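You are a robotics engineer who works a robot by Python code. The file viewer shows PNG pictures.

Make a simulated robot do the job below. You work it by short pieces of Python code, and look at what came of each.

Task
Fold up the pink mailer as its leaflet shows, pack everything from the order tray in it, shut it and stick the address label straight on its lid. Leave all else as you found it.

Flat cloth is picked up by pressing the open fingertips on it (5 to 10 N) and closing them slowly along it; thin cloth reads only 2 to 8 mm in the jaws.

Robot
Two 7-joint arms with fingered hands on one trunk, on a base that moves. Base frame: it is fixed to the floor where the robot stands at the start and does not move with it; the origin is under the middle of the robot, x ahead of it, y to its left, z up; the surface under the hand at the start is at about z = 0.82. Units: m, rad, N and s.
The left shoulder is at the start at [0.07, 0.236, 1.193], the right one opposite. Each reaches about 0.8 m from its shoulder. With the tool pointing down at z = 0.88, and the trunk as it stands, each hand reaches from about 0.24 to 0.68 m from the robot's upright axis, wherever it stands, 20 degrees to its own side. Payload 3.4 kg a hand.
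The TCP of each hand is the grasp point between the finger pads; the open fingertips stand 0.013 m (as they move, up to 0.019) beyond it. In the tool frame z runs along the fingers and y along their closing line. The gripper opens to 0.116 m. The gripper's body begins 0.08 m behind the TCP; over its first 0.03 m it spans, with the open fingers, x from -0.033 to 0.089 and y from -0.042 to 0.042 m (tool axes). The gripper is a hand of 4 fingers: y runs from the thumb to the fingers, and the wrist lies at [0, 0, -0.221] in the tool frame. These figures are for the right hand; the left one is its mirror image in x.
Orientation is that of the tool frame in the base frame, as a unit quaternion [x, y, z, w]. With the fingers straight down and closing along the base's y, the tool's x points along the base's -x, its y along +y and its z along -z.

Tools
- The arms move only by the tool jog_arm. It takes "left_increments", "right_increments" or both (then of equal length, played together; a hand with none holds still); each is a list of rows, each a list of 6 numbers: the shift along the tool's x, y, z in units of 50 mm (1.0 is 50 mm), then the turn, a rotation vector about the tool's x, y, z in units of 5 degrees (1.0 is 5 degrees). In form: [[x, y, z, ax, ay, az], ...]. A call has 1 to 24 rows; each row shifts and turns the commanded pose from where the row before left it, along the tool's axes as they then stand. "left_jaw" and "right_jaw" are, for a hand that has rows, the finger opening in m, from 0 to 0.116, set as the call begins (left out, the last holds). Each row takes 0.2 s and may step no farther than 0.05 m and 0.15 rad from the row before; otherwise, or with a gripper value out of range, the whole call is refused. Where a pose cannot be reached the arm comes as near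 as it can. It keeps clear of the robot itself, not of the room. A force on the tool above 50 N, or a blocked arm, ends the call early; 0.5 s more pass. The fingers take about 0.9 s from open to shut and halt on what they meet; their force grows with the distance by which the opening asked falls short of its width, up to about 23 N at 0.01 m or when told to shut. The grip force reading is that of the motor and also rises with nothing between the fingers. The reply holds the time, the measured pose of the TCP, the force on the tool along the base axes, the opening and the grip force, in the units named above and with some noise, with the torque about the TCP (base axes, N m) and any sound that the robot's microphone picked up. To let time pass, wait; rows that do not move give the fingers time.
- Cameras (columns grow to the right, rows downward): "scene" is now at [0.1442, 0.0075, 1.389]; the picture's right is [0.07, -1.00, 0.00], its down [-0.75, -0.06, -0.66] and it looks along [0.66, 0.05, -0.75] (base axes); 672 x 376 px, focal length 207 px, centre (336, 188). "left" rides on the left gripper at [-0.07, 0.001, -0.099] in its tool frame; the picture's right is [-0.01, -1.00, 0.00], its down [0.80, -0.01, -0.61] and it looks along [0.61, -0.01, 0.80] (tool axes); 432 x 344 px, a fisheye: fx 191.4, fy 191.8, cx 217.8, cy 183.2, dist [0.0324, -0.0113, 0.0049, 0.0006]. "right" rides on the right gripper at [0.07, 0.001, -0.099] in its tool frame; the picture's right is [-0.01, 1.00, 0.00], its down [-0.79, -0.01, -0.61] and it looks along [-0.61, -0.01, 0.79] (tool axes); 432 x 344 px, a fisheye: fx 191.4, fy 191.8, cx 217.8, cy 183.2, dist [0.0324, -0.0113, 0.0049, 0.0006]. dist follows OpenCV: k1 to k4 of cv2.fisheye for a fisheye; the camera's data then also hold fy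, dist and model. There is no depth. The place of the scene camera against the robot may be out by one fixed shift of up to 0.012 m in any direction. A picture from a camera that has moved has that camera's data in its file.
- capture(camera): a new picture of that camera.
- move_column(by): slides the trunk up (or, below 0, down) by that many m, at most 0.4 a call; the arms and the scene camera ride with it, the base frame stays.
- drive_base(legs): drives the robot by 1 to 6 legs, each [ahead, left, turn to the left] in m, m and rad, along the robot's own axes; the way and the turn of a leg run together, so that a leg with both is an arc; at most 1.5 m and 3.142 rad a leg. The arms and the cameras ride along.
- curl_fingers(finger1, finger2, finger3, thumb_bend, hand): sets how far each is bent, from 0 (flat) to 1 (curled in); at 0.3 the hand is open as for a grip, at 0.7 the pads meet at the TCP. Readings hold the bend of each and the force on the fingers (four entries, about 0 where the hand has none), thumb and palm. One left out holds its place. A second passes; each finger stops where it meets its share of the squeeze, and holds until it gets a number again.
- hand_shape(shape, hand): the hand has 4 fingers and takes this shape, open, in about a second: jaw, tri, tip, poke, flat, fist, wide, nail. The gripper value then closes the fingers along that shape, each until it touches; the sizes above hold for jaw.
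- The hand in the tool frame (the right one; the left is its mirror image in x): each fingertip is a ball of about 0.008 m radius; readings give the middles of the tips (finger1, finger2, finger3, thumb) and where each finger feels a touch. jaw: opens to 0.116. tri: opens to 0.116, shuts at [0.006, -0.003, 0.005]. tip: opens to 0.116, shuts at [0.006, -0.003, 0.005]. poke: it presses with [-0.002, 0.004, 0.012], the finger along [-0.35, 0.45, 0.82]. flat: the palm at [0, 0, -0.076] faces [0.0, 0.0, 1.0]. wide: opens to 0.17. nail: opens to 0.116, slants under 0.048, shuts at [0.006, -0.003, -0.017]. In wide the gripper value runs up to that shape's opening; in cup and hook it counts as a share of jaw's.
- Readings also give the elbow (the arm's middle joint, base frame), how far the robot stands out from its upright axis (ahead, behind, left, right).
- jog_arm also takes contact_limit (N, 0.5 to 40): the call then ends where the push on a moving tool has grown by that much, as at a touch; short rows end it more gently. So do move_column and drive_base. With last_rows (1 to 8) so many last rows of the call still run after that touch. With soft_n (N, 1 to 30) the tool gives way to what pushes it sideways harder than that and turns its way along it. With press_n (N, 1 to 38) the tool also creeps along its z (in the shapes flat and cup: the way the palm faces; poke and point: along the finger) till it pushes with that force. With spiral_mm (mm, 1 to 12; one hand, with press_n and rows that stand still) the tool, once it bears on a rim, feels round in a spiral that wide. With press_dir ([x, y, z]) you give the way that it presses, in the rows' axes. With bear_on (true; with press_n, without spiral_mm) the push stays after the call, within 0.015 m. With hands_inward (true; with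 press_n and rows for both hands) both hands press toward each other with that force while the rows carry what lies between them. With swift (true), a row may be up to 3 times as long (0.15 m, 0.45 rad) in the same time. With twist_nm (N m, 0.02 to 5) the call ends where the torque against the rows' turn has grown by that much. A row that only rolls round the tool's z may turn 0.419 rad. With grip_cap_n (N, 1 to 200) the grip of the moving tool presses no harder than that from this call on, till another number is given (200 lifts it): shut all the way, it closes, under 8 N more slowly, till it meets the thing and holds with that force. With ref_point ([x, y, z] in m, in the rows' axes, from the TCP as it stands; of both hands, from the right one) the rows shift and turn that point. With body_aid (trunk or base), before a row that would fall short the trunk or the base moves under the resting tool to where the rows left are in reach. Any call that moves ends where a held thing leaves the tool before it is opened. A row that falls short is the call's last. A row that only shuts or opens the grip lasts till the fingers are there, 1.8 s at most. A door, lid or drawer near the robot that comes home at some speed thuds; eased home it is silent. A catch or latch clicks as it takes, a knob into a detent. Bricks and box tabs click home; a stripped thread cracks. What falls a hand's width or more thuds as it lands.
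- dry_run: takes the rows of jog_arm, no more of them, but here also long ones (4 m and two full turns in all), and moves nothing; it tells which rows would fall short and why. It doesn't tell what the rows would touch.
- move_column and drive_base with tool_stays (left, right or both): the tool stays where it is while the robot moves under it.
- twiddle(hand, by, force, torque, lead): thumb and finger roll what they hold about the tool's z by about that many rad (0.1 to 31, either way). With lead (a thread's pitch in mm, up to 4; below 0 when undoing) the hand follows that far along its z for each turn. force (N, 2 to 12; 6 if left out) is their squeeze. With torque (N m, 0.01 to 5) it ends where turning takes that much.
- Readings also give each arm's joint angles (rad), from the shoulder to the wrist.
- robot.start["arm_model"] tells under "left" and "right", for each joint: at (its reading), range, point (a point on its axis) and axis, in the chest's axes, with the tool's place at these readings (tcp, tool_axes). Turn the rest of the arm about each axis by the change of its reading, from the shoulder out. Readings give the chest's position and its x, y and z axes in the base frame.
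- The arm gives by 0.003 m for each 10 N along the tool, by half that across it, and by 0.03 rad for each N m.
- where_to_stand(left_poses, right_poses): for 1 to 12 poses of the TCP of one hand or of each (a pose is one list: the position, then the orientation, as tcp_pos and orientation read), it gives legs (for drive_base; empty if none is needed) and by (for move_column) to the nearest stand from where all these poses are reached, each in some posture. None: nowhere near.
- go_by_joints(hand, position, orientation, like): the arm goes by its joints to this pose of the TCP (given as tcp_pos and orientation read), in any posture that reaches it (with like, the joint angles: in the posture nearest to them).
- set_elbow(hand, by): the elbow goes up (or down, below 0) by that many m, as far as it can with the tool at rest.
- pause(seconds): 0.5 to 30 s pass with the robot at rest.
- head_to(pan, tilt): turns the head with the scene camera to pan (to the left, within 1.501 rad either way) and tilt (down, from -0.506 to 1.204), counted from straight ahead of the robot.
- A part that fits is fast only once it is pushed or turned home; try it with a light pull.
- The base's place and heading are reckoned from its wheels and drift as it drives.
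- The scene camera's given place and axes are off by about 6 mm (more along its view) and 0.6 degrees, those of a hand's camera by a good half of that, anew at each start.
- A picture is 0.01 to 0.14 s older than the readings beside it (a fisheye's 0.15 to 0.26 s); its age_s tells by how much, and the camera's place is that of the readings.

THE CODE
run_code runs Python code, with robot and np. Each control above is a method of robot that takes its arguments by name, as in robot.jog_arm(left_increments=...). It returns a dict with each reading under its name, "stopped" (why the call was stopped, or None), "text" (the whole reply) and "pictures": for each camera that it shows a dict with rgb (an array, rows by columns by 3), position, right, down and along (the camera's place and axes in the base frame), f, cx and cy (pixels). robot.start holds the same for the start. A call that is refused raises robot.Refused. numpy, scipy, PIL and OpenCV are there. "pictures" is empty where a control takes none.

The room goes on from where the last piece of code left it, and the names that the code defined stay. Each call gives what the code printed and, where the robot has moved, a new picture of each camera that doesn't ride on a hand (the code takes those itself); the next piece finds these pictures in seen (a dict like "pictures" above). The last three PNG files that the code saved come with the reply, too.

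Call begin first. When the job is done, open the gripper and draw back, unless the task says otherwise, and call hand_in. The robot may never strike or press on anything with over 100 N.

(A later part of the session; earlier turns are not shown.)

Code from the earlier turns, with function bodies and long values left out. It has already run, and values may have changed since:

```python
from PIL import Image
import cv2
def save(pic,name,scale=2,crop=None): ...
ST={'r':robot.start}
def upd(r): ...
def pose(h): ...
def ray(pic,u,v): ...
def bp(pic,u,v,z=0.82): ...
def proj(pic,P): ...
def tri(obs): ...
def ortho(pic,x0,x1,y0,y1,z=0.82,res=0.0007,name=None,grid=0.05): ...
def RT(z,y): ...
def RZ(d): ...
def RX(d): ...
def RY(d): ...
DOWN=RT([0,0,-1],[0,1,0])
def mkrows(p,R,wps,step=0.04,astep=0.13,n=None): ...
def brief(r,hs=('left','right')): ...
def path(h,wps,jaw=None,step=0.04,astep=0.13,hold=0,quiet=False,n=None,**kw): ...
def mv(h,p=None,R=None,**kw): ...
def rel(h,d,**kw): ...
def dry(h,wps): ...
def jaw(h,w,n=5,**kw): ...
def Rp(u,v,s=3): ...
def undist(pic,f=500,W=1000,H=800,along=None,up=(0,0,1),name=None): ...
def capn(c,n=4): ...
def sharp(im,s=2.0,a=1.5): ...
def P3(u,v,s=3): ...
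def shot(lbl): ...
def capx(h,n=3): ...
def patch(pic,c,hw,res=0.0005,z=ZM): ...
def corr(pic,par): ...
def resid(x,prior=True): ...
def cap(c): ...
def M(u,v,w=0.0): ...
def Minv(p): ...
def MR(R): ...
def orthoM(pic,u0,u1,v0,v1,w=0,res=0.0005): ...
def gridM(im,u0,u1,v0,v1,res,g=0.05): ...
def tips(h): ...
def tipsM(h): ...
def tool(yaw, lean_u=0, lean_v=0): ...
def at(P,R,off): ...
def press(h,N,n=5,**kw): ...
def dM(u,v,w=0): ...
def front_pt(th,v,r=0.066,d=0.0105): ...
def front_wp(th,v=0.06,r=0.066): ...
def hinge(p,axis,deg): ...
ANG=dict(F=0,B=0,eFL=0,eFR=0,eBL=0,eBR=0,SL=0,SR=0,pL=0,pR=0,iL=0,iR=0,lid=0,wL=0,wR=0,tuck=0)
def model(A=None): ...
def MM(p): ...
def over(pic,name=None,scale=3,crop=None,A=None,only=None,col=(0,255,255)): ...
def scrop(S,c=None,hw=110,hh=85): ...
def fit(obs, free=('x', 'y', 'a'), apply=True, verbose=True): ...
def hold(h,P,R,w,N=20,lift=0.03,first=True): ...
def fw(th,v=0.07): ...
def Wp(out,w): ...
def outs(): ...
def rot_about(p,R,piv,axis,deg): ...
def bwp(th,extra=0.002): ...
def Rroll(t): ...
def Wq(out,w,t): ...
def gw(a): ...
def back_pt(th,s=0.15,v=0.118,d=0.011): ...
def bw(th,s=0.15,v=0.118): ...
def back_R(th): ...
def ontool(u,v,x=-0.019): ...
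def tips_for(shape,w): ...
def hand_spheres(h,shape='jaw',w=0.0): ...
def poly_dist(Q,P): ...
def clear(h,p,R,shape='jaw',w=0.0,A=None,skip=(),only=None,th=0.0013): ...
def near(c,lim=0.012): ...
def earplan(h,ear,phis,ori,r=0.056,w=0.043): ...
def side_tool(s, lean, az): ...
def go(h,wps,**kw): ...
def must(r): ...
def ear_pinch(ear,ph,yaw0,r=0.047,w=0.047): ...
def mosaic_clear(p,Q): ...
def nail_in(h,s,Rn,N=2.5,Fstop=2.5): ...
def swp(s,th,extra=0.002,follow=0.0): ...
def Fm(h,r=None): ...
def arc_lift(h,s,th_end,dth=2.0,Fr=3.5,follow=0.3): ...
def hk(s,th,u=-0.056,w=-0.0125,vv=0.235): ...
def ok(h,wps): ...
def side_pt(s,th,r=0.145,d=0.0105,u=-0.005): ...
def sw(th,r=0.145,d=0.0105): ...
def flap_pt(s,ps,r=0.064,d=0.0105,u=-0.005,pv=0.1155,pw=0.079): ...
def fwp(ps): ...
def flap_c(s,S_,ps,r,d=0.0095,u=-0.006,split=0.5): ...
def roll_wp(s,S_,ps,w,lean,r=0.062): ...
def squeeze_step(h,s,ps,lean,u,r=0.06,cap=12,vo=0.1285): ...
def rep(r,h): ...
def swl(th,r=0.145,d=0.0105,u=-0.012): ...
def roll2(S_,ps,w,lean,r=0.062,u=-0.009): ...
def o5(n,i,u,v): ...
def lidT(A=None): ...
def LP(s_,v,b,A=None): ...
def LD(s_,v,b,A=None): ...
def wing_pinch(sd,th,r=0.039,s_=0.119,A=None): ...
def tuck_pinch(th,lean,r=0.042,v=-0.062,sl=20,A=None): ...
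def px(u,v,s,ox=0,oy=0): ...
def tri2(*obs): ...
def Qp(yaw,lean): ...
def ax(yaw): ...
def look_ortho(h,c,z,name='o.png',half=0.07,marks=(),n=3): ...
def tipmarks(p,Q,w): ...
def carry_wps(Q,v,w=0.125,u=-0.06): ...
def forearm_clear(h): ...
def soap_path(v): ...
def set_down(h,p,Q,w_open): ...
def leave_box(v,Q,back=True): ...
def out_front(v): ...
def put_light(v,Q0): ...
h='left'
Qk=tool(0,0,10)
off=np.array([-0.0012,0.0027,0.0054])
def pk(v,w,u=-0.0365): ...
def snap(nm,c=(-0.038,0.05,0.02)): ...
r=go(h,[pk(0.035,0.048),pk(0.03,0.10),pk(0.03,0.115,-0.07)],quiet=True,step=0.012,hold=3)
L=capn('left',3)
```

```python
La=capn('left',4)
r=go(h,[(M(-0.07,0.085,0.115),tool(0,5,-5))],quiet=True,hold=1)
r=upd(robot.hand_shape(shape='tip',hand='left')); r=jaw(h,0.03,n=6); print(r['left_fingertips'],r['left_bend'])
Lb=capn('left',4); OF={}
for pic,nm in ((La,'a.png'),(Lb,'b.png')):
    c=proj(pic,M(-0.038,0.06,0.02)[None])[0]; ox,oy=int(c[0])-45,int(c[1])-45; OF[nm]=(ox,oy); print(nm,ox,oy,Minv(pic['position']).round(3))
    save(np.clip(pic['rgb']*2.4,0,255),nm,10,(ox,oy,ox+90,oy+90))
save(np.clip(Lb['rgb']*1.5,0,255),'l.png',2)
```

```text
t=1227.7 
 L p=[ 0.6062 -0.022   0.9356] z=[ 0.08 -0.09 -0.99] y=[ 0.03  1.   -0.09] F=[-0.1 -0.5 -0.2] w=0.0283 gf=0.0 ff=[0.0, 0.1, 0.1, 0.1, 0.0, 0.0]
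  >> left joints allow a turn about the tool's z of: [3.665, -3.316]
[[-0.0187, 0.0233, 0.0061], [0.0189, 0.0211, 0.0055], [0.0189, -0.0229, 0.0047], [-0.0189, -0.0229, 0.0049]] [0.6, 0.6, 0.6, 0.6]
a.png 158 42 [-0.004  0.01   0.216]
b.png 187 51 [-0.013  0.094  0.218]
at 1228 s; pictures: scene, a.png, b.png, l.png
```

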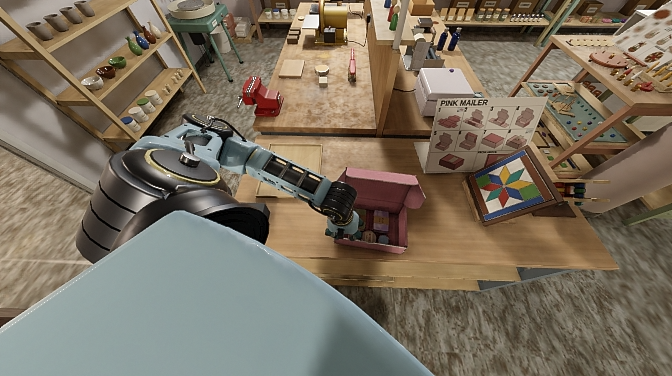

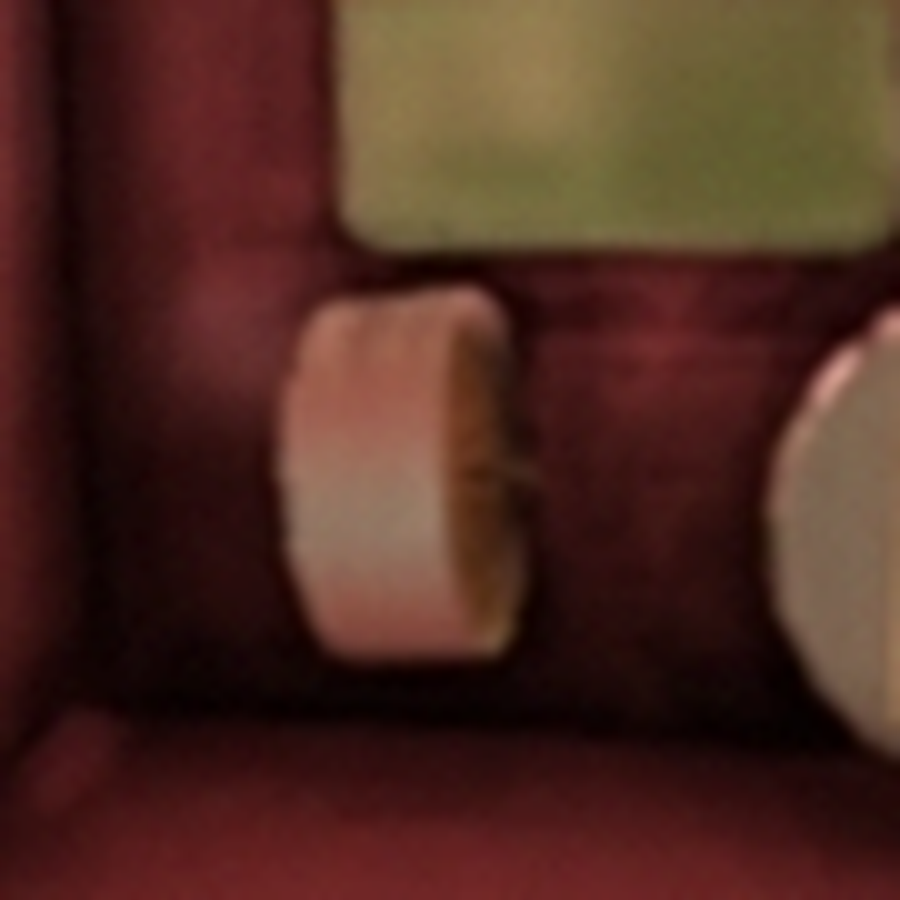

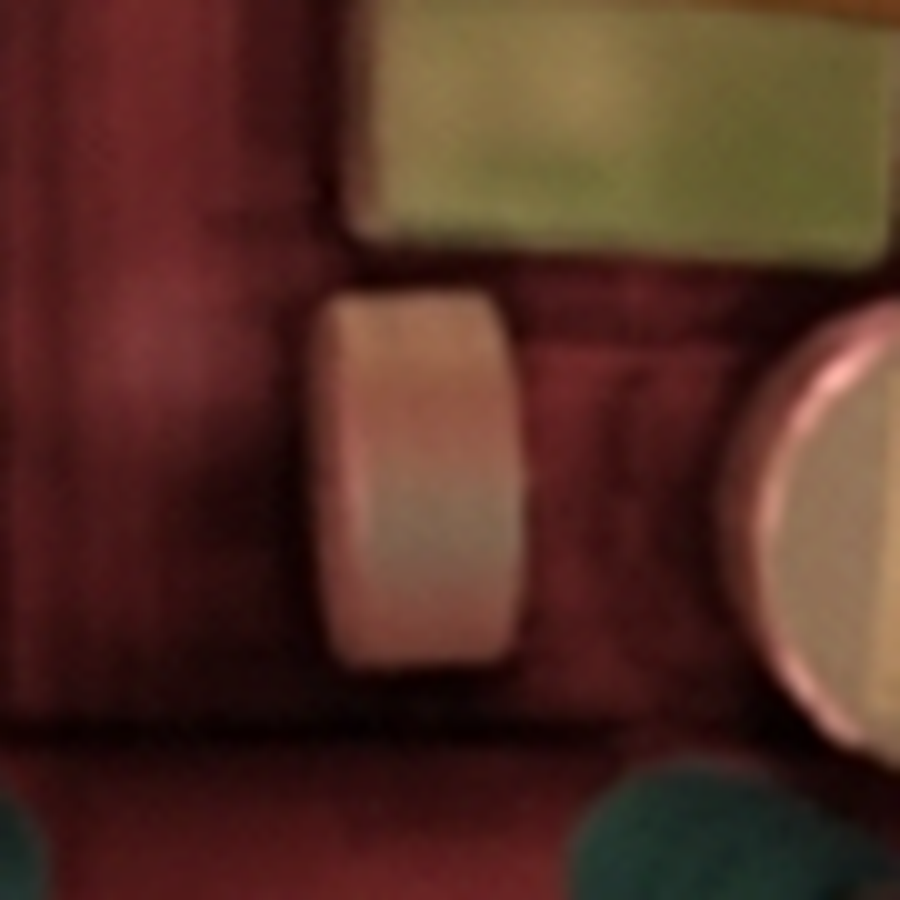

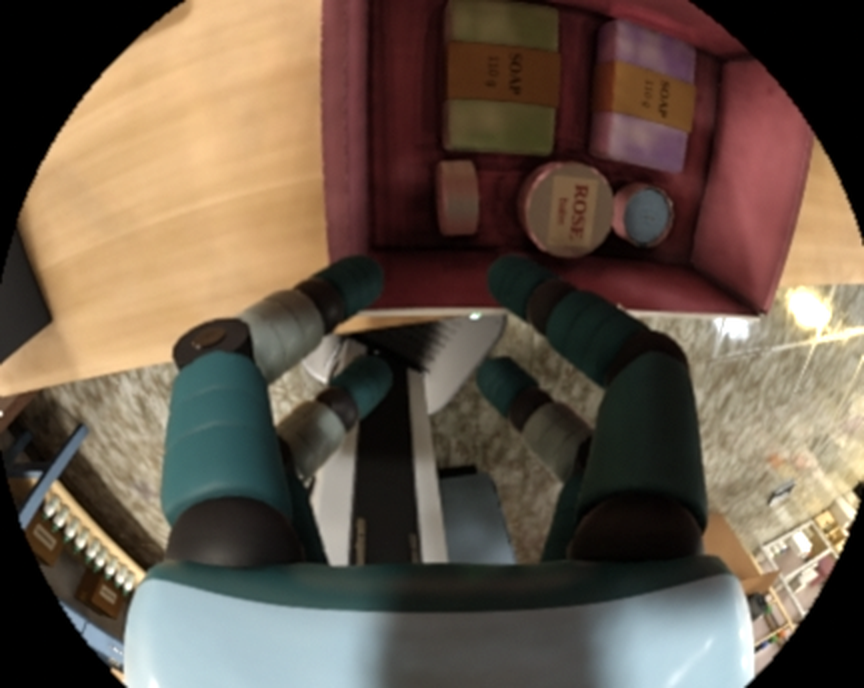

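```python
for nm,a,b in (('top bottom-side',(282,490),(362,510)),('top wax-side',(442,490),(524,510)),('far wax',(490,290),(488,292)),('near wax',(505,657),(505,660))):
    p,e=tri2((La,px(*a,10,*OF['a.png'])),(Lb,px(*b,10,*OF['b.png']))); print(nm,Minv(p).round(4),round(e,4))
r=upd(robot.hand_shape(shape='jaw',hand='left')); r=jaw(h,0.03,n=6)
offp=np.array([0.019,0,0.005])   # left hand: +x is the side away from the camera
for lv in (8,14,20):
    Qk=tool(0,12,lv); p=at(M(-0.039,0.065,0.031),Qk,offp)
    print(lv,np.array([Minv(p+Qk.apply([sx*0.019,sy*0.023,0.005])) for sx in (1,-1) for sy in (1,-1)]).round(3).tolist(),list(clear(h,p,Qk,'jaw',0.03).items())[:4])
```

```text
top bottom-side [-0.039   0.0725  0.0382] 0.0014
top wax-side [-0.039  0.057  0.037] 0.0013
far wax [-0.0204  0.0574  0.0156] 0.0002
near wax [-0.0586  0.0547  0.0212] 0.0001
t=1231.4 
 L p=[ 0.6062 -0.022   0.9356] z=[ 0.08 -0.09 -0.99] y=[ 0.03  1.   -0.09] F=[-0.4 -0.1 -0.4] w=0.0290 gf=0.0 ff=[0.1, 0.0, 0.0, 0.1, 0.1, 0.0]
  >> left joints allow a turn about the tool's z of: [3.665, -3.316]
8 [[-0.039, 0.088, 0.034], [-0.039, 0.042, 0.028], [-0.002, 0.087, 0.042], [-0.002, 0.041, 0.036]] [('iL', (-0.0062, 'dist')), ('eFL', (0.0003, 'dist')), ('SL', (0.0018, 'dist')), ('eBL', (0.0142, 'dist'))]
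14 [[-0.039, 0.087, 0.037], [-0.039, 0.043, 0.025], [-0.002, 0.085, 0.044], [-0.002, 0.041, 0.033]] [('iL', (-0.0014, 'dist')), ('eFL', (0.0056, 'dist')), ('SL', (0.0065, 'dist')), ('F', (0.0156, 'prox'))]
20 [[-0.039, 0.087, 0.039], [-0.039, 0.043, 0.023], [-0.002, 0.084, 0.046], [-0.002, 0.041, 0.031]] [('iL', (0.0042, 'dist')), ('eFL', (0.0114, 'dist')), ('SL', (0.012, 'dist')), ('base', (0.0138, 'tip'))]
at 1231 s; pictures: scene
```

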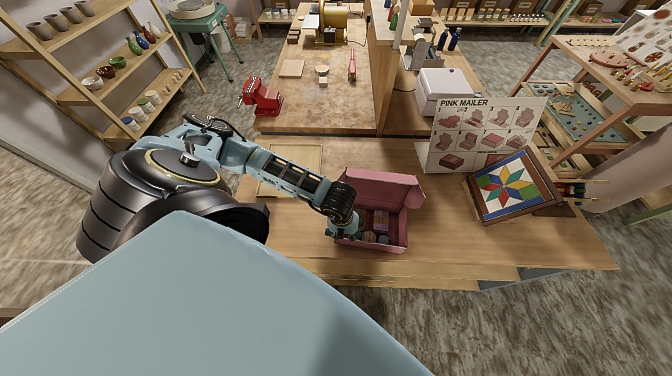

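```python
h='left'
def pp_(v,w,lv,u=-0.039,lu=17):
    Qk=tool(0,lu,lv); return (at(M(u,v,w),Qk,offp),Qk)
for q in ((0.0645,0.034,12),(0.043,0.0355,0)):
    p,Qk=pp_(*q); print(np.array([Minv(p+Qk.apply([sx*0.019,sy*0.021,0.005])) for sx in (1,-1) for sy in (1,-1)]).round(3).tolist(),list(clear(h,p,Qk,'jaw',0.026).items())[:3])
r=go(h,[pp_(0.060,0.115,12,-0.07),pp_(0.060,0.10,12,-0.048),pp_(0.063,0.06,12)],jaw=0.026,quiet=True,step=0.012,hold=2); print(forearm_clear(h))
r=go(h,[pp_(0.0645,0.034,12)],quiet=True,step=0.003,contact_limit=2,hold=2); print(tipsM(h).round(4),Fm(h).round(1),r['stopped'])
snap('a.png',(-0.038,0.06,0.02))
assert not r['stopped']
r=upd(robot.jog_arm(left_increments=[[0.]*6]*7,left_jaw=0.008,grip_cap_n=3)); rep(r,h)
snap('b.png',(-0.038,0.06,0.02));
```

```text
[[-0.039, 0.085, 0.038], [-0.039, 0.044, 0.03], [-0.003, 0.083, 0.049], [-0.003, 0.042, 0.041]] [('iL', (-0.0016, 'dist')), ('eFL', (0.0054, 'dist')), ('SL', (0.0064, 'dist'))]
[[-0.039, 0.064, 0.035], [-0.039, 0.022, 0.035], [-0.003, 0.064, 0.047], [-0.003, 0.022, 0.047]] [('iL', (0.0113, 'dist')), ('F', (0.0144, 'prox')), ('eFL', (0.0178, 'dist'))]
0.116
[[-0.0024  0.0815  0.0479]
 [-0.0381  0.0839  0.0375]
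 [-0.0386  0.0432  0.0288]
 [-0.0033  0.0402  0.0412]] [0.  0.  0.4] None
[-0.022   0.0615  0.044 ] F [ 0.3 -0.4  1.2] w 0.0087 [0.0, 5.1, 5.6, 0.1, 0.0, 0.1] tips v,w [0.0729 0.0777 0.0496 0.0496] [0.0478 0.0369 0.0306 0.0413]
at 1239 s; pictures: scene, a.png, b.png
```

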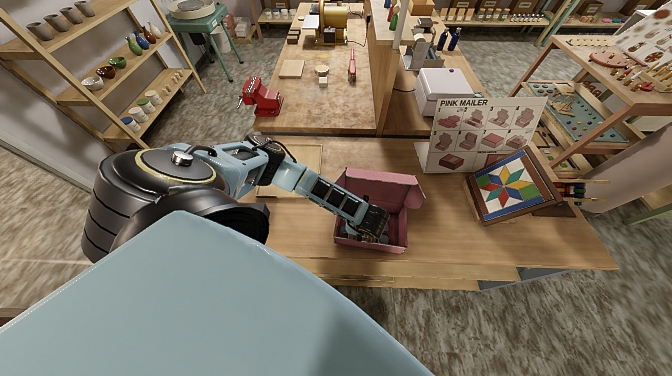

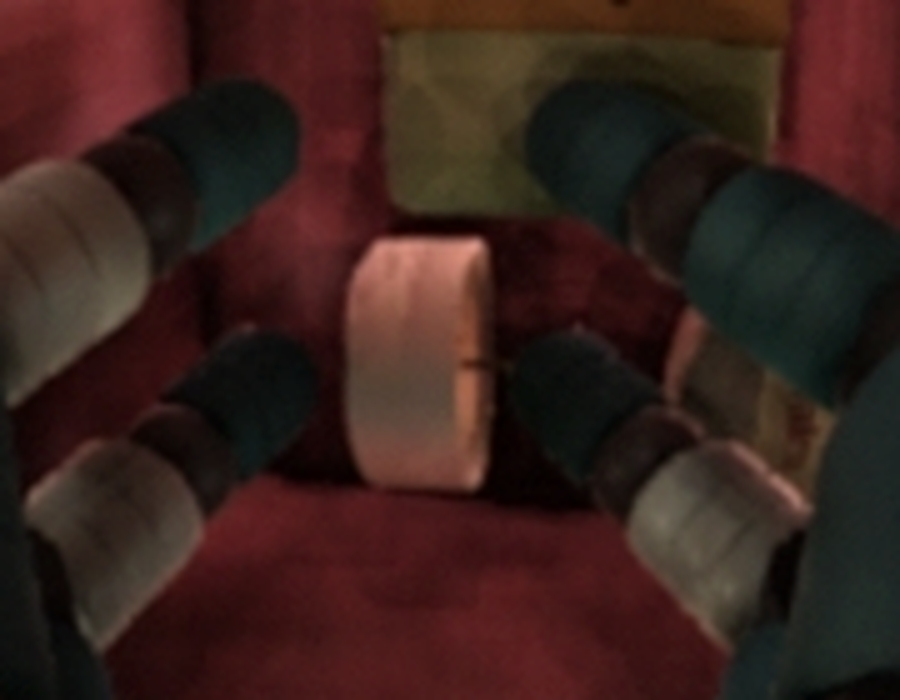

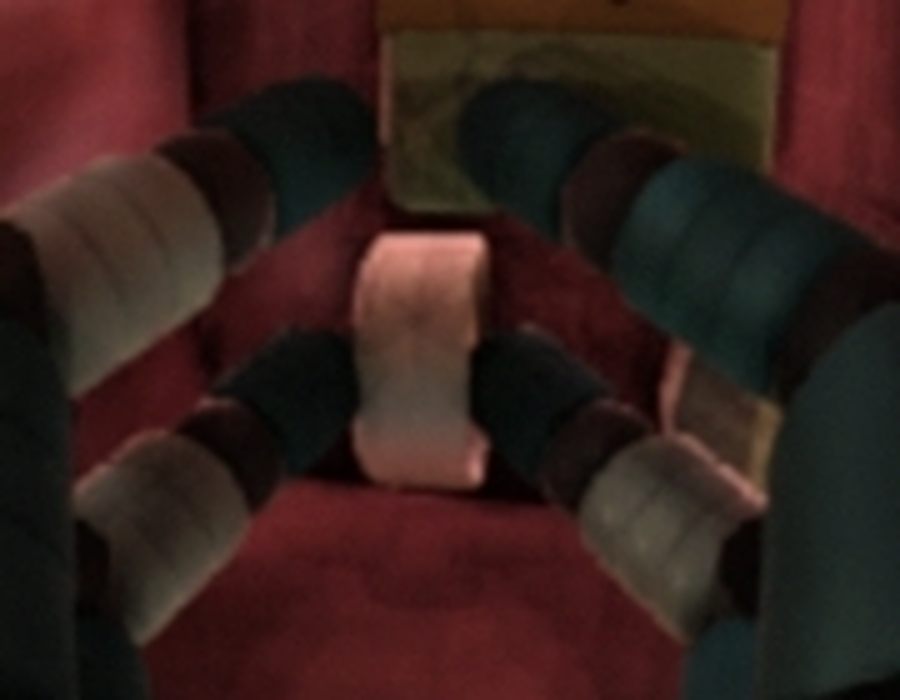

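```python
r=go(h,[pp_(0.0635,0.038,12),pp_(0.055,0.039,6),pp_(0.045,0.039,1)],quiet=True,step=0.003,hold=2,contact_limit=3); rep(r,h)
r=go(h,[pp_(0.045,0.0325,1)],quiet=True,step=0.0015,contact_limit=1.2,hold=1); print(tipsM(h).round(4),Fm(h).round(1),r['stopped'])
r=upd(robot.jog_arm(left_increments=[[0.]*6]*5,left_jaw=0.028)); rep(r,h)
snap('a.png',(-0.038,0.05,0.02))
r=go(h,[pp_(0.045,0.06,1),pp_(0.04,0.10,1,-0.048),pp_(0.03,0.115,1,-0.075)],quiet=True,step=0.01,hold=2,grip_cap_n=200)
r=upd(robot.hand_shape(shape='poke',hand='left'))
La=snap('b.png',(-0.038,0.04,0.02))
for w in (0.038,):
    im=orthoM(La,-0.08,0.0,-0.02,0.12,w=w,res=0.0002); im=np.clip(im*2.2,0,255).astype(np.uint8)
    for vv in np.arange(0,0.121,0.02): cv2.line(im,(int((0.12-vv)/.0002),0),(int((0.12-vv)/.0002),400),(0,255,255),1); cv2.putText(im,'%.2f'%vv,(int((0.12-vv)/.0002)+2,12),0,0.45,(255,255,0),1)
    cv2.line(im,(0,200),(700,200),(0,255,255),1); Image.fromarray(im).save('o.png')
```

```text
[-0.0233  0.0454  0.0496] F [-0.1 -0.   0. ] w 0.0082 [0.0, 9.6, 9.7, 0.1, 0.0, 0.0] tips v,w [0.0572 0.0583 0.0313 0.033 ] [0.0512 0.0402 0.0387 0.0491] 
t=1243.4 STOPPED: stopped in row 6 (left hand): the force on the tool changed by as much as was asked; the commanded pose now lies on the row's line, as far along as the tool got 
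 L p=[ 0.6532 -0.0639  0.8662] z=[ 0.29  0.   -0.96] y=[0.04 1.   0.01] F=[ 0.2 -0.9  1.3] w=0.0081 gf=0.1 ff=[0.0, 12.4, 12.4, 0.0, 0.1, 0.1]
  >> left joints allow a turn about the tool's z of: [3.84, -2.793]
  >> stopped in row 6 (left hand): the force on the tool changed by as much as was asked; the commanded pose now lies on the row's line, as far along as the tool got
[[-0.0018  0.0564  0.0461]
 [-0.0387  0.0574  0.0352]
 [-0.0389  0.0303  0.0339]
 [-0.0025  0.0322  0.0444]] [ 0.2 -0.9  1.3] stopped in row 6 (left hand): the force on the tool changed by as much as was asked; the commanded pose now lies on the row's line, as far along as the tool got
[-0.0219  0.0447  0.0444] F [ 0.  -0.9  0.5] w 0.0275 [0.0, 0.0, 0.0, 0.0, 0.1, 0.1] tips v,w [0.0667 0.0654 0.0232 0.0224] [0.0457 0.0349 0.0338 0.0454]
at 1250 s; pictures: scene, a.png, b.png, o.png
```

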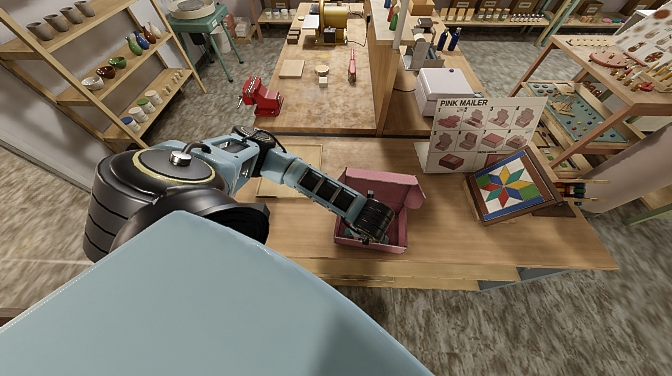

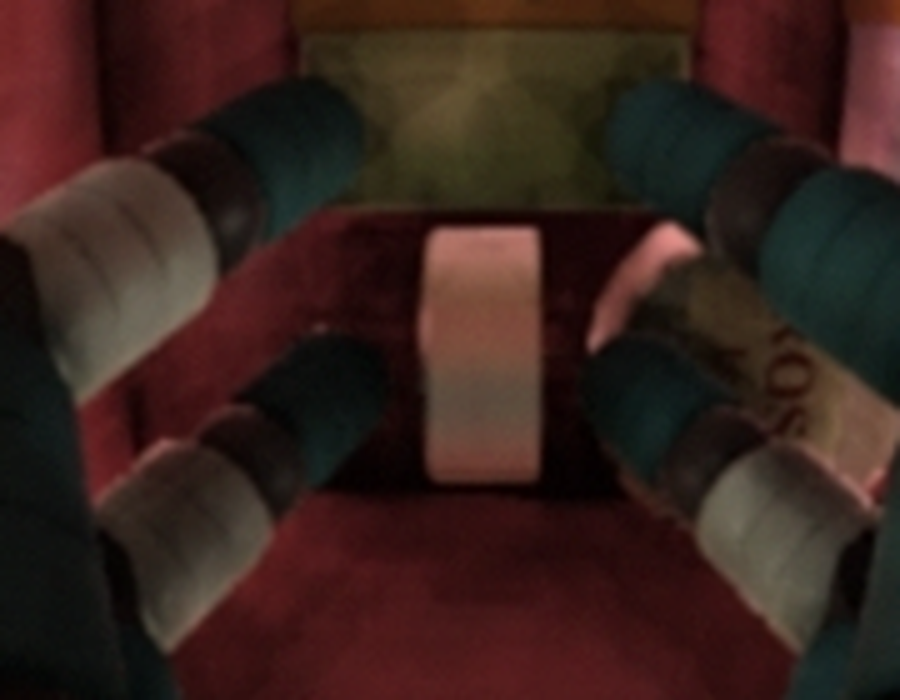

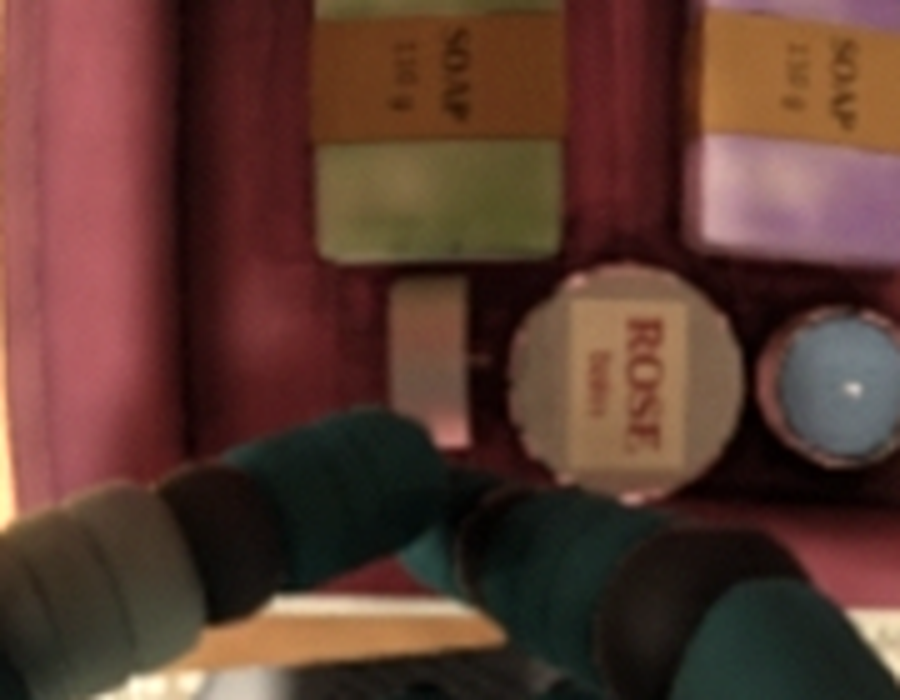

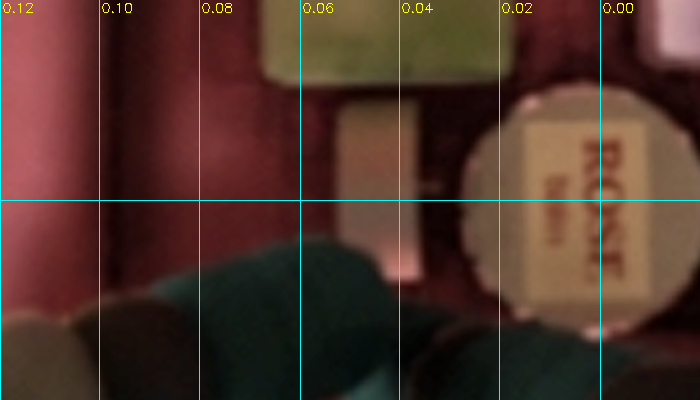

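```python
h='left'; Qk=tool(0,0,10); off=np.array(ST['r']['left_fingertips'][3]); print(off)
r=go(h,[pk(0.018,0.11,-0.06),pk(0.018,0.10,-0.038),pk(0.018,0.05,-0.038)],quiet=True,step=0.012,hold=1)
r=go(h,[pk(0.018,0.0365,-0.038)],quiet=True,step=0.003,contact_limit=2,hold=2); print(tipsM(h)[3].round(4),Fm(h).round(1),r['stopped'])
r=go(h,[pk(v_,w_,-0.038) for v_,w_ in ((0.029,0.0365),(0.040,0.0395),(0.051,0.0415),(0.063,0.0415))],quiet=True,step=0.003,hold=4,contact_limit=4); print(tipsM(h)[3].round(4),Fm(h).round(1),r['stopped'])
snap('a.png',(-0.038,0.07,0.02))
r=go(h,[pk(0.045,0.055),pk(0.03,0.10),pk(0.03,0.115,-0.075)],quiet=True,step=0.012,hold=3)
L=capn('left',3); L['rgb']=np.clip(L['rgb']*1.8,0,255).astype(np.uint8); over(L,'l2.png',3)
```

```text
[-0.0024  0.0026  0.0056]
[-0.0393  0.0161  0.0364] [ 0.3 -0.3  0.2] None
[-0.0399  0.062   0.0395] [ 0.2 -0.7  0.2] None
at 1261 s; pictures: scene, a.png, l2.png
```

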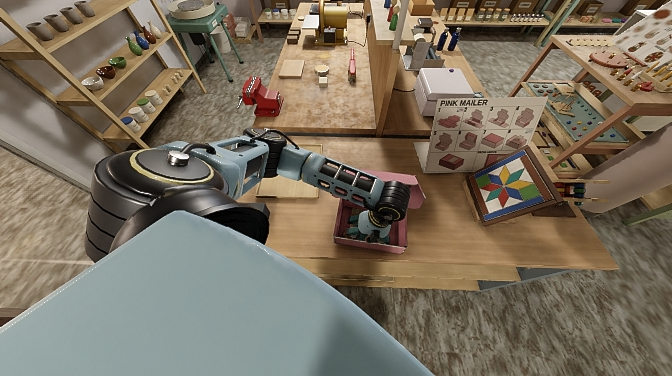

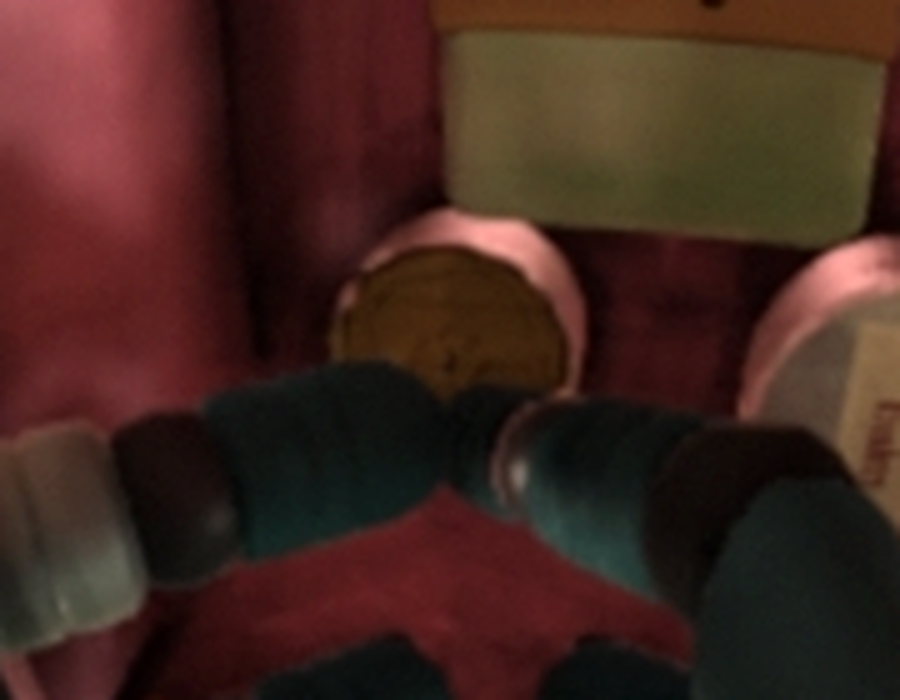

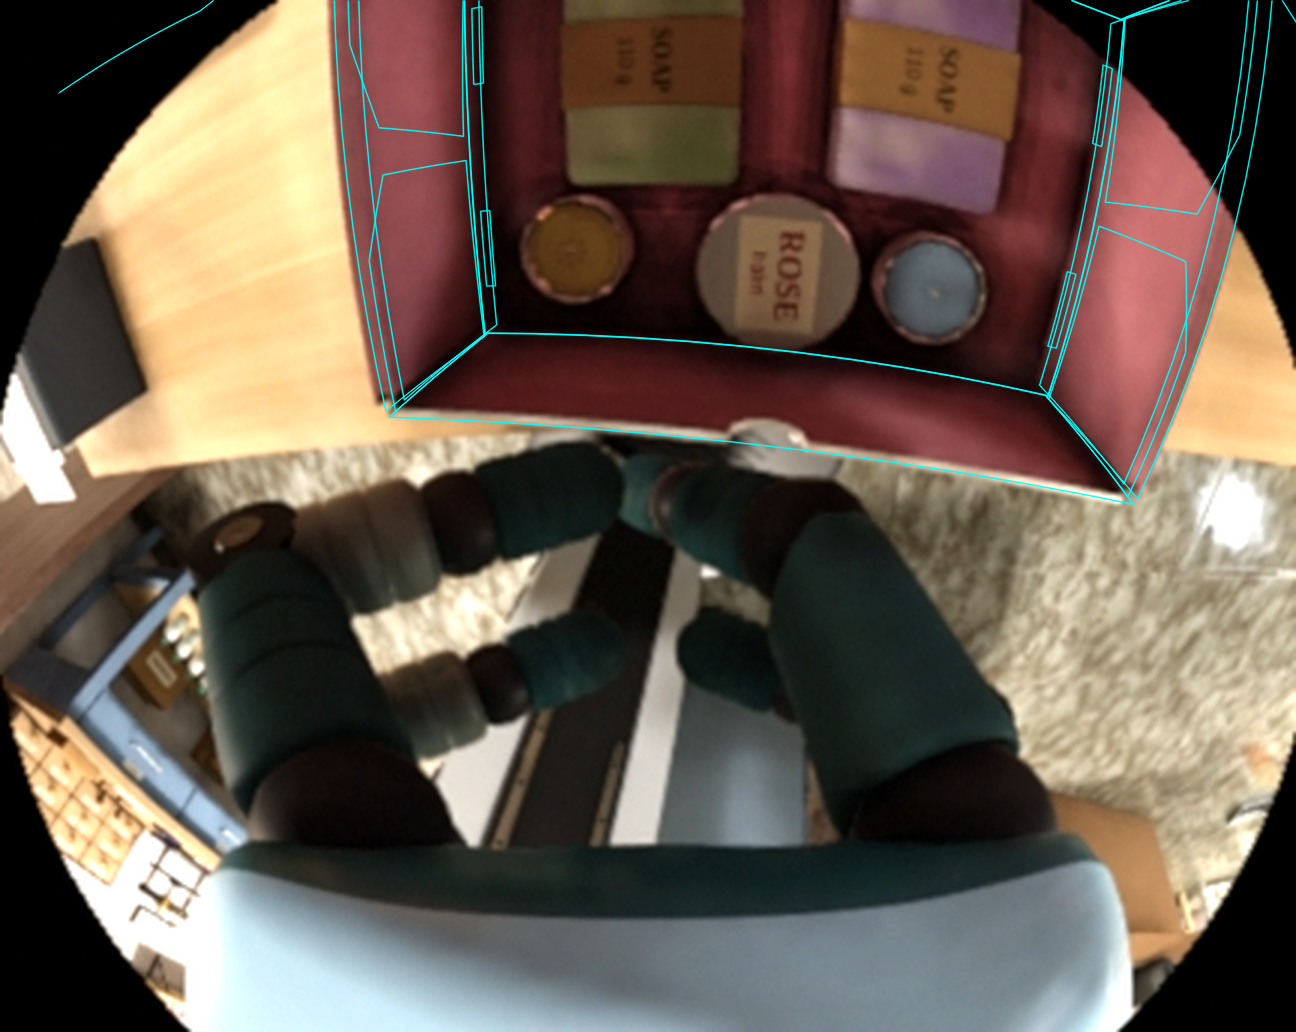

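```python
h='left'
r=go(h,[(M(-0.085,0.12,0.135),tool(0)),(np.array([0.65,0.135,0.965]),tool(45))],quiet=True)
r=upd(robot.hand_shape(shape='jaw',hand='left')); r=jaw(h,0.05,n=3)
r=upd(robot.drive_base(legs=[[0,0,0.585]],tool_stays='left')); print(r['robot x, y, heading'],r['stopped'],r['right_tcp_pos'],r['right_elbow'])
x,y,hd=r['robot x, y, heading']; d=RZ(-np.degrees(hd)).apply([0.215-x,-0.093-y,0])
r=upd(robot.drive_base(legs=[[float(d[0]),float(d[1]),0]],tool_stays='left')); brief(r); print(r['robot x, y, heading'],r['chest position'])
r=upd(robot.move_column(by=-0.06,tool_stays='left'))
r=upd(robot.head_to(pan=0.03,tilt=0.95))
r=go('left',[(M(-0.03,0.22,0.20),tool(90,0,-10))],quiet=True)
r=go('right',[(np.array([0.53,-0.48,1.12]),RZ(90)*DOWN),(M(-0.05,-0.25,0.24),tool(90,0,5)),(M(-0.03,-0.22,0.20),tool(90,0,10))],quiet=True,hold=2)
S=capn('scene',4); L=capn('left',3); Rr=capn('right',3)
over(S,'s.png',5,(200,110,440,280)); over(L,'l.png',3); over(Rr,'r.png',3)
```

```text
t=1267.1 
 L p=[0.6493 0.1357 0.9647] z=[ 0. -0. -1.] y=[-0.68  0.73 -0.  ] F=[ 0.6 -0.3  0. ] w=0.0500 gf=0.0 ff=[0.1, 0.0, 0.1, 0.1, 0.0, 0.0]
  >> left joints allow a turn about the tool's z of: [3.665, -2.269]
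[0.2453, 0.0051, -0.039] None [0.4867, -0.4552, 1.2047] [0.1885, -0.4492, 1.5]
t=1275.3 
 L p=[0.6515 0.133  0.9643] z=[-0.   -0.01 -1.  ] y=[-0.68  0.74 -0.01] F=[ 0.1 -0.1  1. ] w=0.0500 gf=0.0 ff=[0.0, 0.1, 0.0, 0.1, 0.0, 0.0]
 R p=[ 0.4583 -0.5524  1.2066] z=[-0.  0. -1.] y=[-1.    0.04  0.  ] F=[-0.4 -0.1 -0.8] w=0.0348 gf=0.0 ff=[0.0, 0.0, 0.0, 0.0, 0.0, 0.0]
[0.2089, -0.0933, -0.04] [0.217, -0.0951, 1.3707]
at 1284 s; pictures: scene, s.png, l.png, r.png
```

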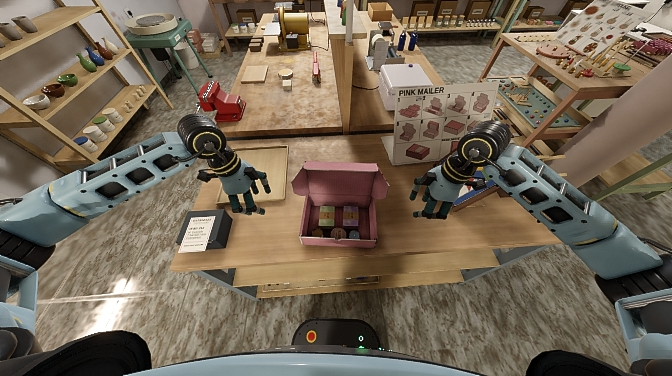

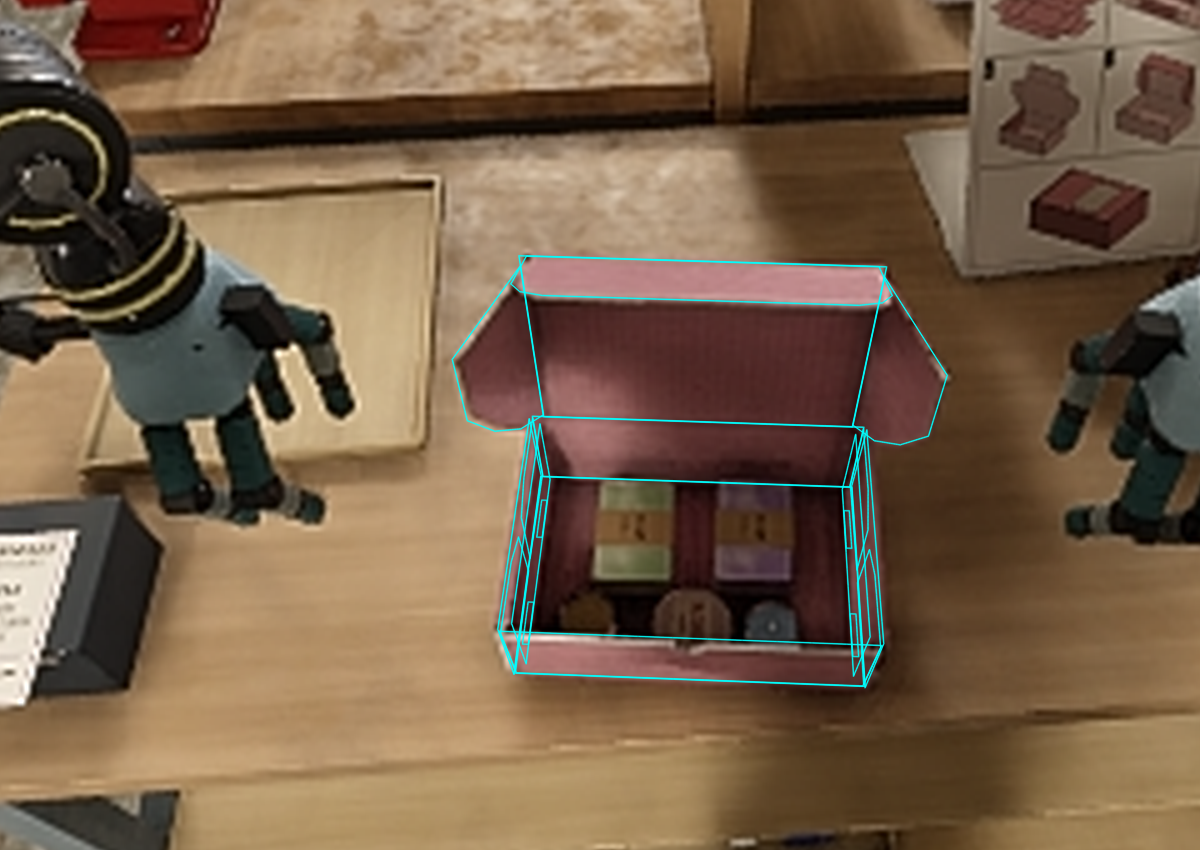

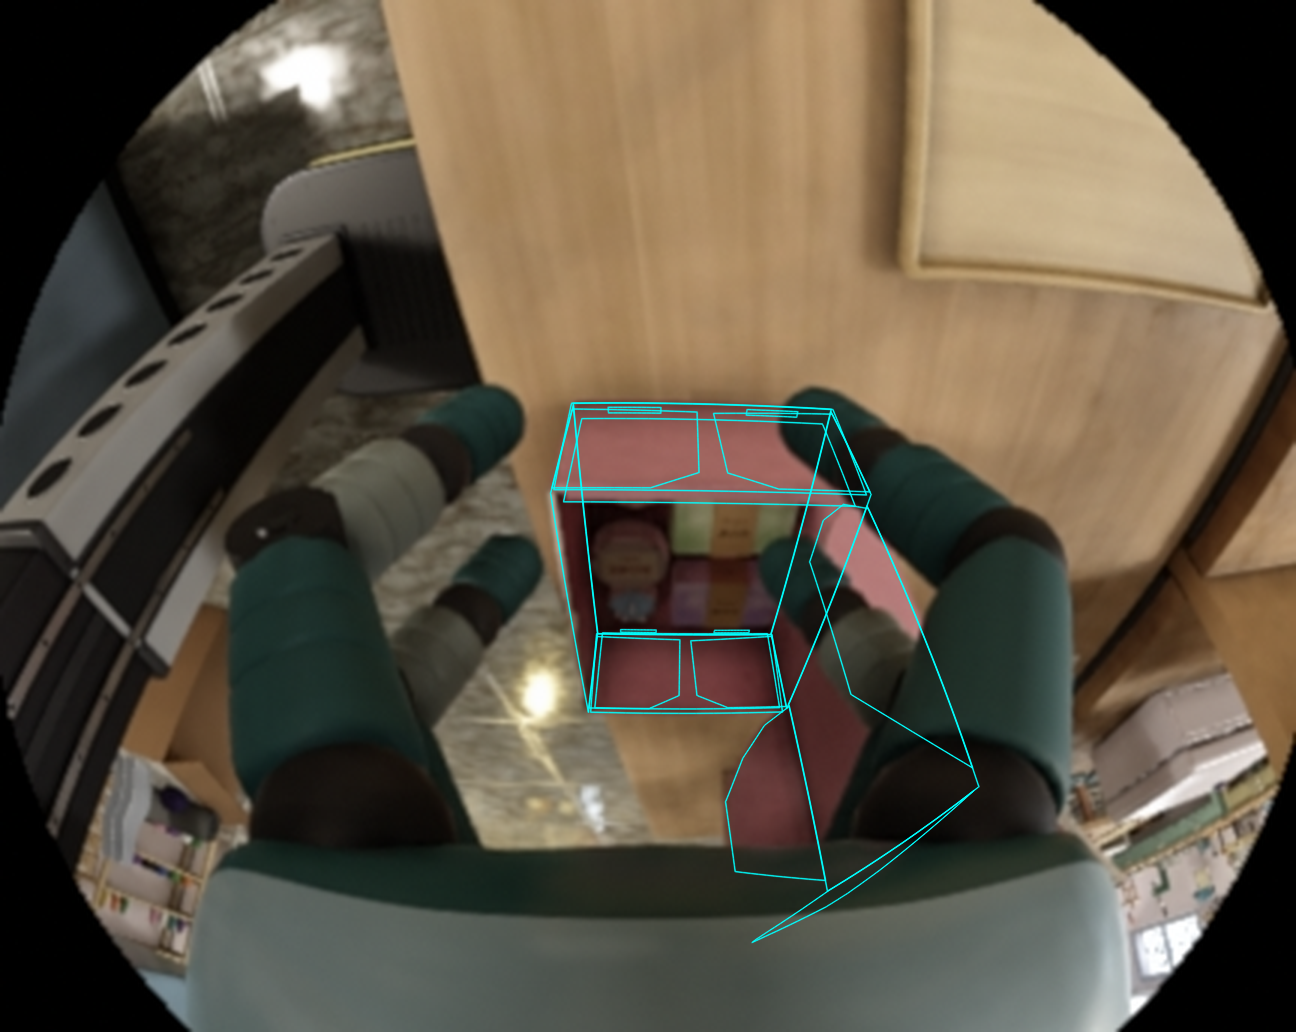

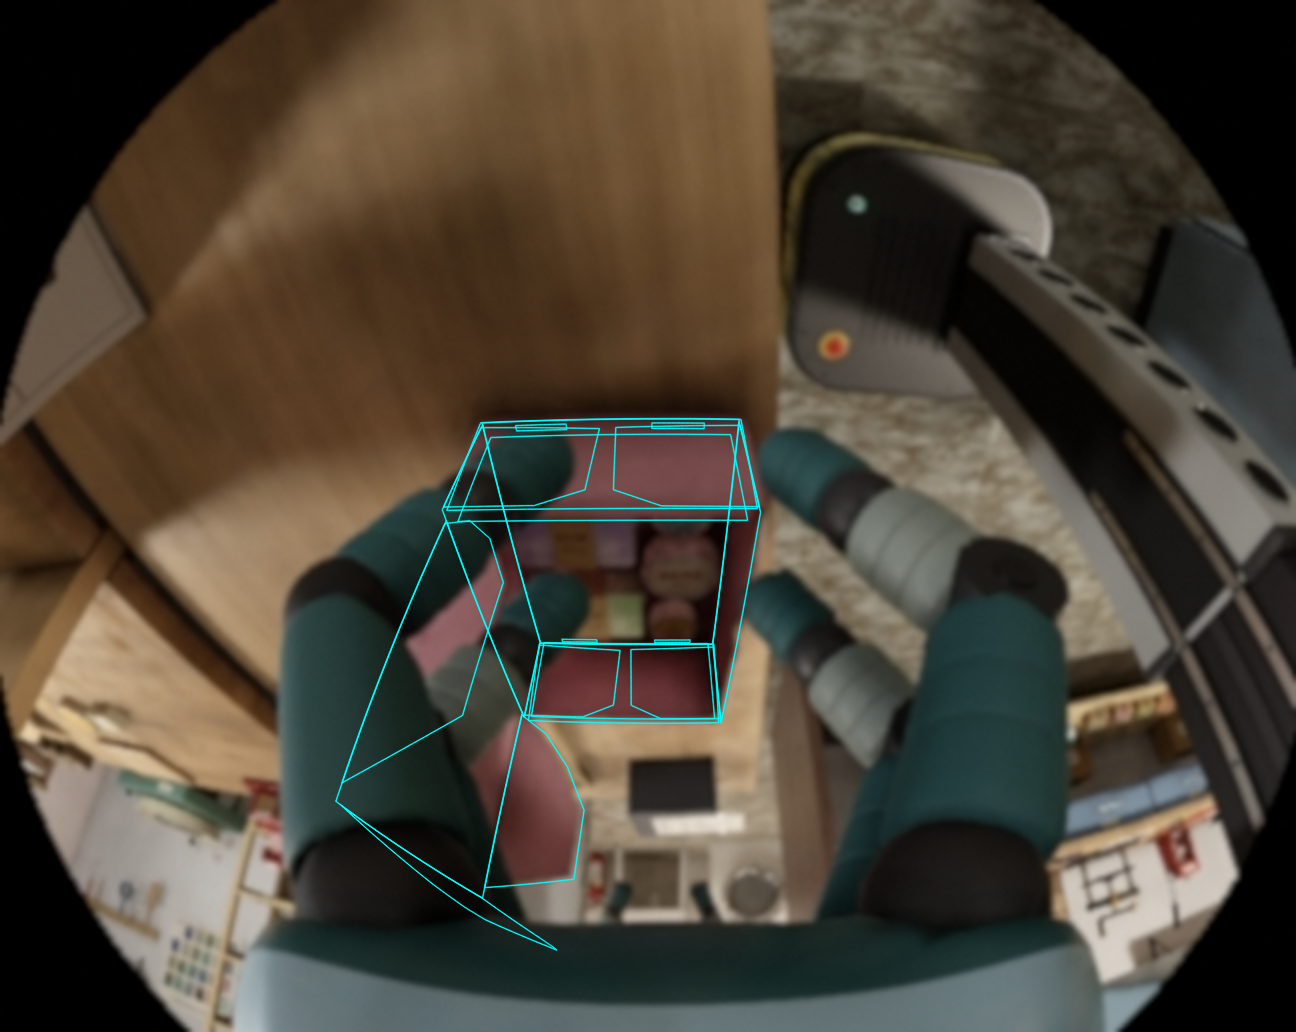

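```python
def lidA(e): return {'lid':180-ANG['B']-e}
E0=180-ANG['B']-ANG['lid']; print('E0',E0)
def wing_push(sd,th,e,r=0.047,s_=0.108,d=0.0093,lam=16):
    A=lidA(e); t=np.radians(th)
    c=LP(s_,sd*(0.1085+r*np.cos(t)+d*np.sin(t)),r*np.sin(t)-d*np.cos(t),A)
    y=dM(-np.sin(t),sd*np.cos(t),0); n=dM(np.cos(t),sd*np.sin(t),0); l=np.radians(lam)
    Q=RT(np.array([0,0,-np.cos(l)])-n*np.sin(l),y)
    return (at(c,Q,[sd*0.019,0,0.005]),Q)
def path2(W,n=1,hold=0,jaws=None,check=True,**kw):
    R_={h:mkrows(*pose(h),w,n=n)+[[0.]*6]*hold for h,w in W.items()}
    a={h+'_increments':R_[h] for h in R_}
    if check:
        t=robot.dry_run(**a)['text']
        if 'fall short' in t: raise RuntimeError(t[:600])
    for h,w in (jaws or {}).items(): a[h+'_jaw']=w
    return upd(robot.jog_arm(**a,**kw))
SD={'left':1,'right':-1}
plan=[(45,E0),(59,E0),(76,E0),(93,E0),(93,80),(93,65),(93,50),(93,40),(93,33)]
for th,e in plan:
    A={**lidA(e),'wL':max(th,59),'wR':max(th,59)}
    p,Q=wing_push(1,th,e); print(th,round(e),Minv(p).round(3),list(clear('left',p,Q,'jaw',0.0,A=A).items())[:4])
print(robot.dry_run(**{h+'_increments':mkrows(*pose(h),[wing_push(SD[h],*q) for q in plan],step=10,astep=10) for h in SD})['text'][:300])
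```

```text
E0 94.58834612725808
45 95 [0.078 0.162 0.184] [('wL', (0.0081, 'dist')), ('lid', (0.0105, 'dist')), ('tuck', (0.016, 'dist')), ('SL', (0.1011, 'tip'))]
59 95 [0.065 0.158 0.185] [('wL', (-0.0, 'tip')), ('lid', (0.0111, 'dist')), ('tuck', (0.0165, 'dist')), ('SL', (0.1006, 'tip'))]
76 95 [0.052 0.148 0.186] [('wL', (-0.0, 'tip')), ('lid', (0.0119, 'dist')), ('tuck', (0.0161, 'dist')), ('SL', (0.0988, 'tip'))]
93 95 [0.042 0.135 0.186] [('wL', (-0.0, 'tip')), ('lid', (0.0126, 'dist')), ('tuck', (0.014, 'prox')), ('SL', (0.095, 'tip'))]
93 80 [0.015 0.135 0.173] [('wL', (-0.0, 'tip')), ('lid', (0.008, 'dist')), ('tuck', (0.015, 'prox')), ('SL', (0.0825, 'tip'))]
93 65 [-0.008  0.135  0.152] [('wL', (-0.0, 'tip')), ('lid', (0.0063, 'dist')), ('tuck', (0.0141, 'prox')), ('SL', (0.064, 'tip'))]
93 50 [-0.025  0.135  0.127] [('wL', (-0.0001, 'tip')), ('lid', (0.0061, 'dist')), ('tuck', (0.0117, 'prox')), ('SL', (0.0409, 'tip'))]
93 40 [-0.033  0.135  0.108] [('wL', (-0.0001, 'tip')), ('lid', (0.0061, 'dist')), ('tuck', (0.0107, 'prox')), ('SL', (0.0217, 'tip'))]
93 33 [-0.036  0.135  0.093] [('wL', (-0.0002, 'tip')), ('lid', (0.0061, 'dist')), ('SL', (0.0078, 'tip')), ('iL', (0.0083, 'tip'))]
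every row is in reach
left fingertips at the last pose, as now bent (base frame): [[0.609, 0.042, 0.906], [0.61, 0.006, 0.917], [0.676, 0.007, 0.917], [0.675, 0.042, 0.906]]
right fingertips at the last pose, as now bent (base frame): [[0.606, -0.257, 0.906], [0.609, -0.221, 0.917], [0.661, -0.225,
at 1284 s; pictures: scene
```

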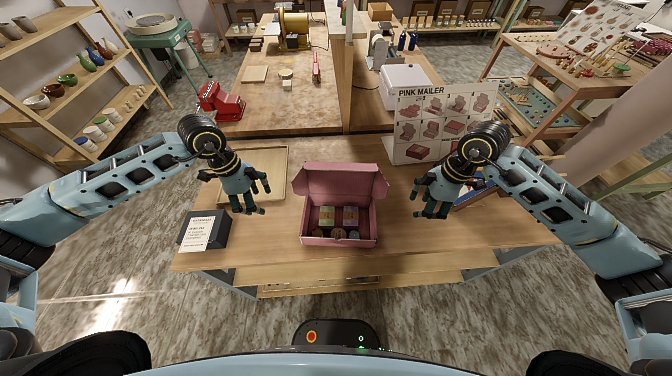

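```python
def rep2(r):
    for h in SD: print('  ',h[0],Minv(pose(h)[0]).round(4),'F',Fm(h).round(1),r.get(h+'_mean force'),r[h+'_finger forces'])
    if r['stopped']: print('  STOP',r['stopped'])
    for l in r['text'].split('\n'):
        if 'heard' in l or 'reach' in l: print('   >>',l)
W={h:[(wing_push(SD[h],45,E0)[0]+dM(0,SD[h]*0.025,0.01),wing_push(SD[h],45,E0)[1])] for h in SD}
r=path2(W,n=8,hold=1,jaws={'left':0.0,'right':0.0},grip_cap_n=8); rep2(r)
r=path2({h:[wing_push(SD[h],52,E0)] for h in SD},n=4,hold=2); rep2(r)
r=path2({h:[wing_push(SD[h],th,E0) for th in (60,68,76,84,93)] for h in SD},n=3,hold=4); rep2(r)
ANG.update(wL=93,wR=93)
S=capn('scene',3); L=capn('left',3); Rr=capn('right',3)
over(S,'s.png',6,(270,120,410,260)); over(L,'l.png',2); over(Rr,'r.png',2)
```

```text
l [0.0785 0.1882 0.1956] F [-0.7 -0.5 -0.3] None [0.0, 0.0, 0.0, 0.0, 0.0, 0.1]
   r [ 0.0775 -0.188   0.1942] F [-0.3 -0.2  0.3] None [0.0, 0.0, 0.0, 0.1, 0.1, 0.0]
   l [0.0691 0.1595 0.1848] F [-0.8 -0.5  0.6] [0.07, 0.0, -0.02] [0.0, 0.1, 0.0, 0.1, 0.0, 0.1]
   r [ 0.0722 -0.1592  0.1843] F [ 0.4 -0.3  0.1] [-0.3, 0.43, -0.13] [0.0, 0.0, 0.1, 0.0, 0.0, 0.0]
   l [0.0426 0.1347 0.1851] F [-1.2  1.7  0.3] [-0.13, 1.35, -0.29] [0.0, 0.1, 0.0, 0.1, 0.1, 0.1]
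   r [ 0.0414 -0.1371  0.1878] F [-0.2 -1.2 -0.4] [0.31, -1.77, -0.28] [0.1, 0.1, 0.0, 0.0, 0.0, 0.0]
at 1292 s; pictures: scene, s.png, l.png, r.png
```

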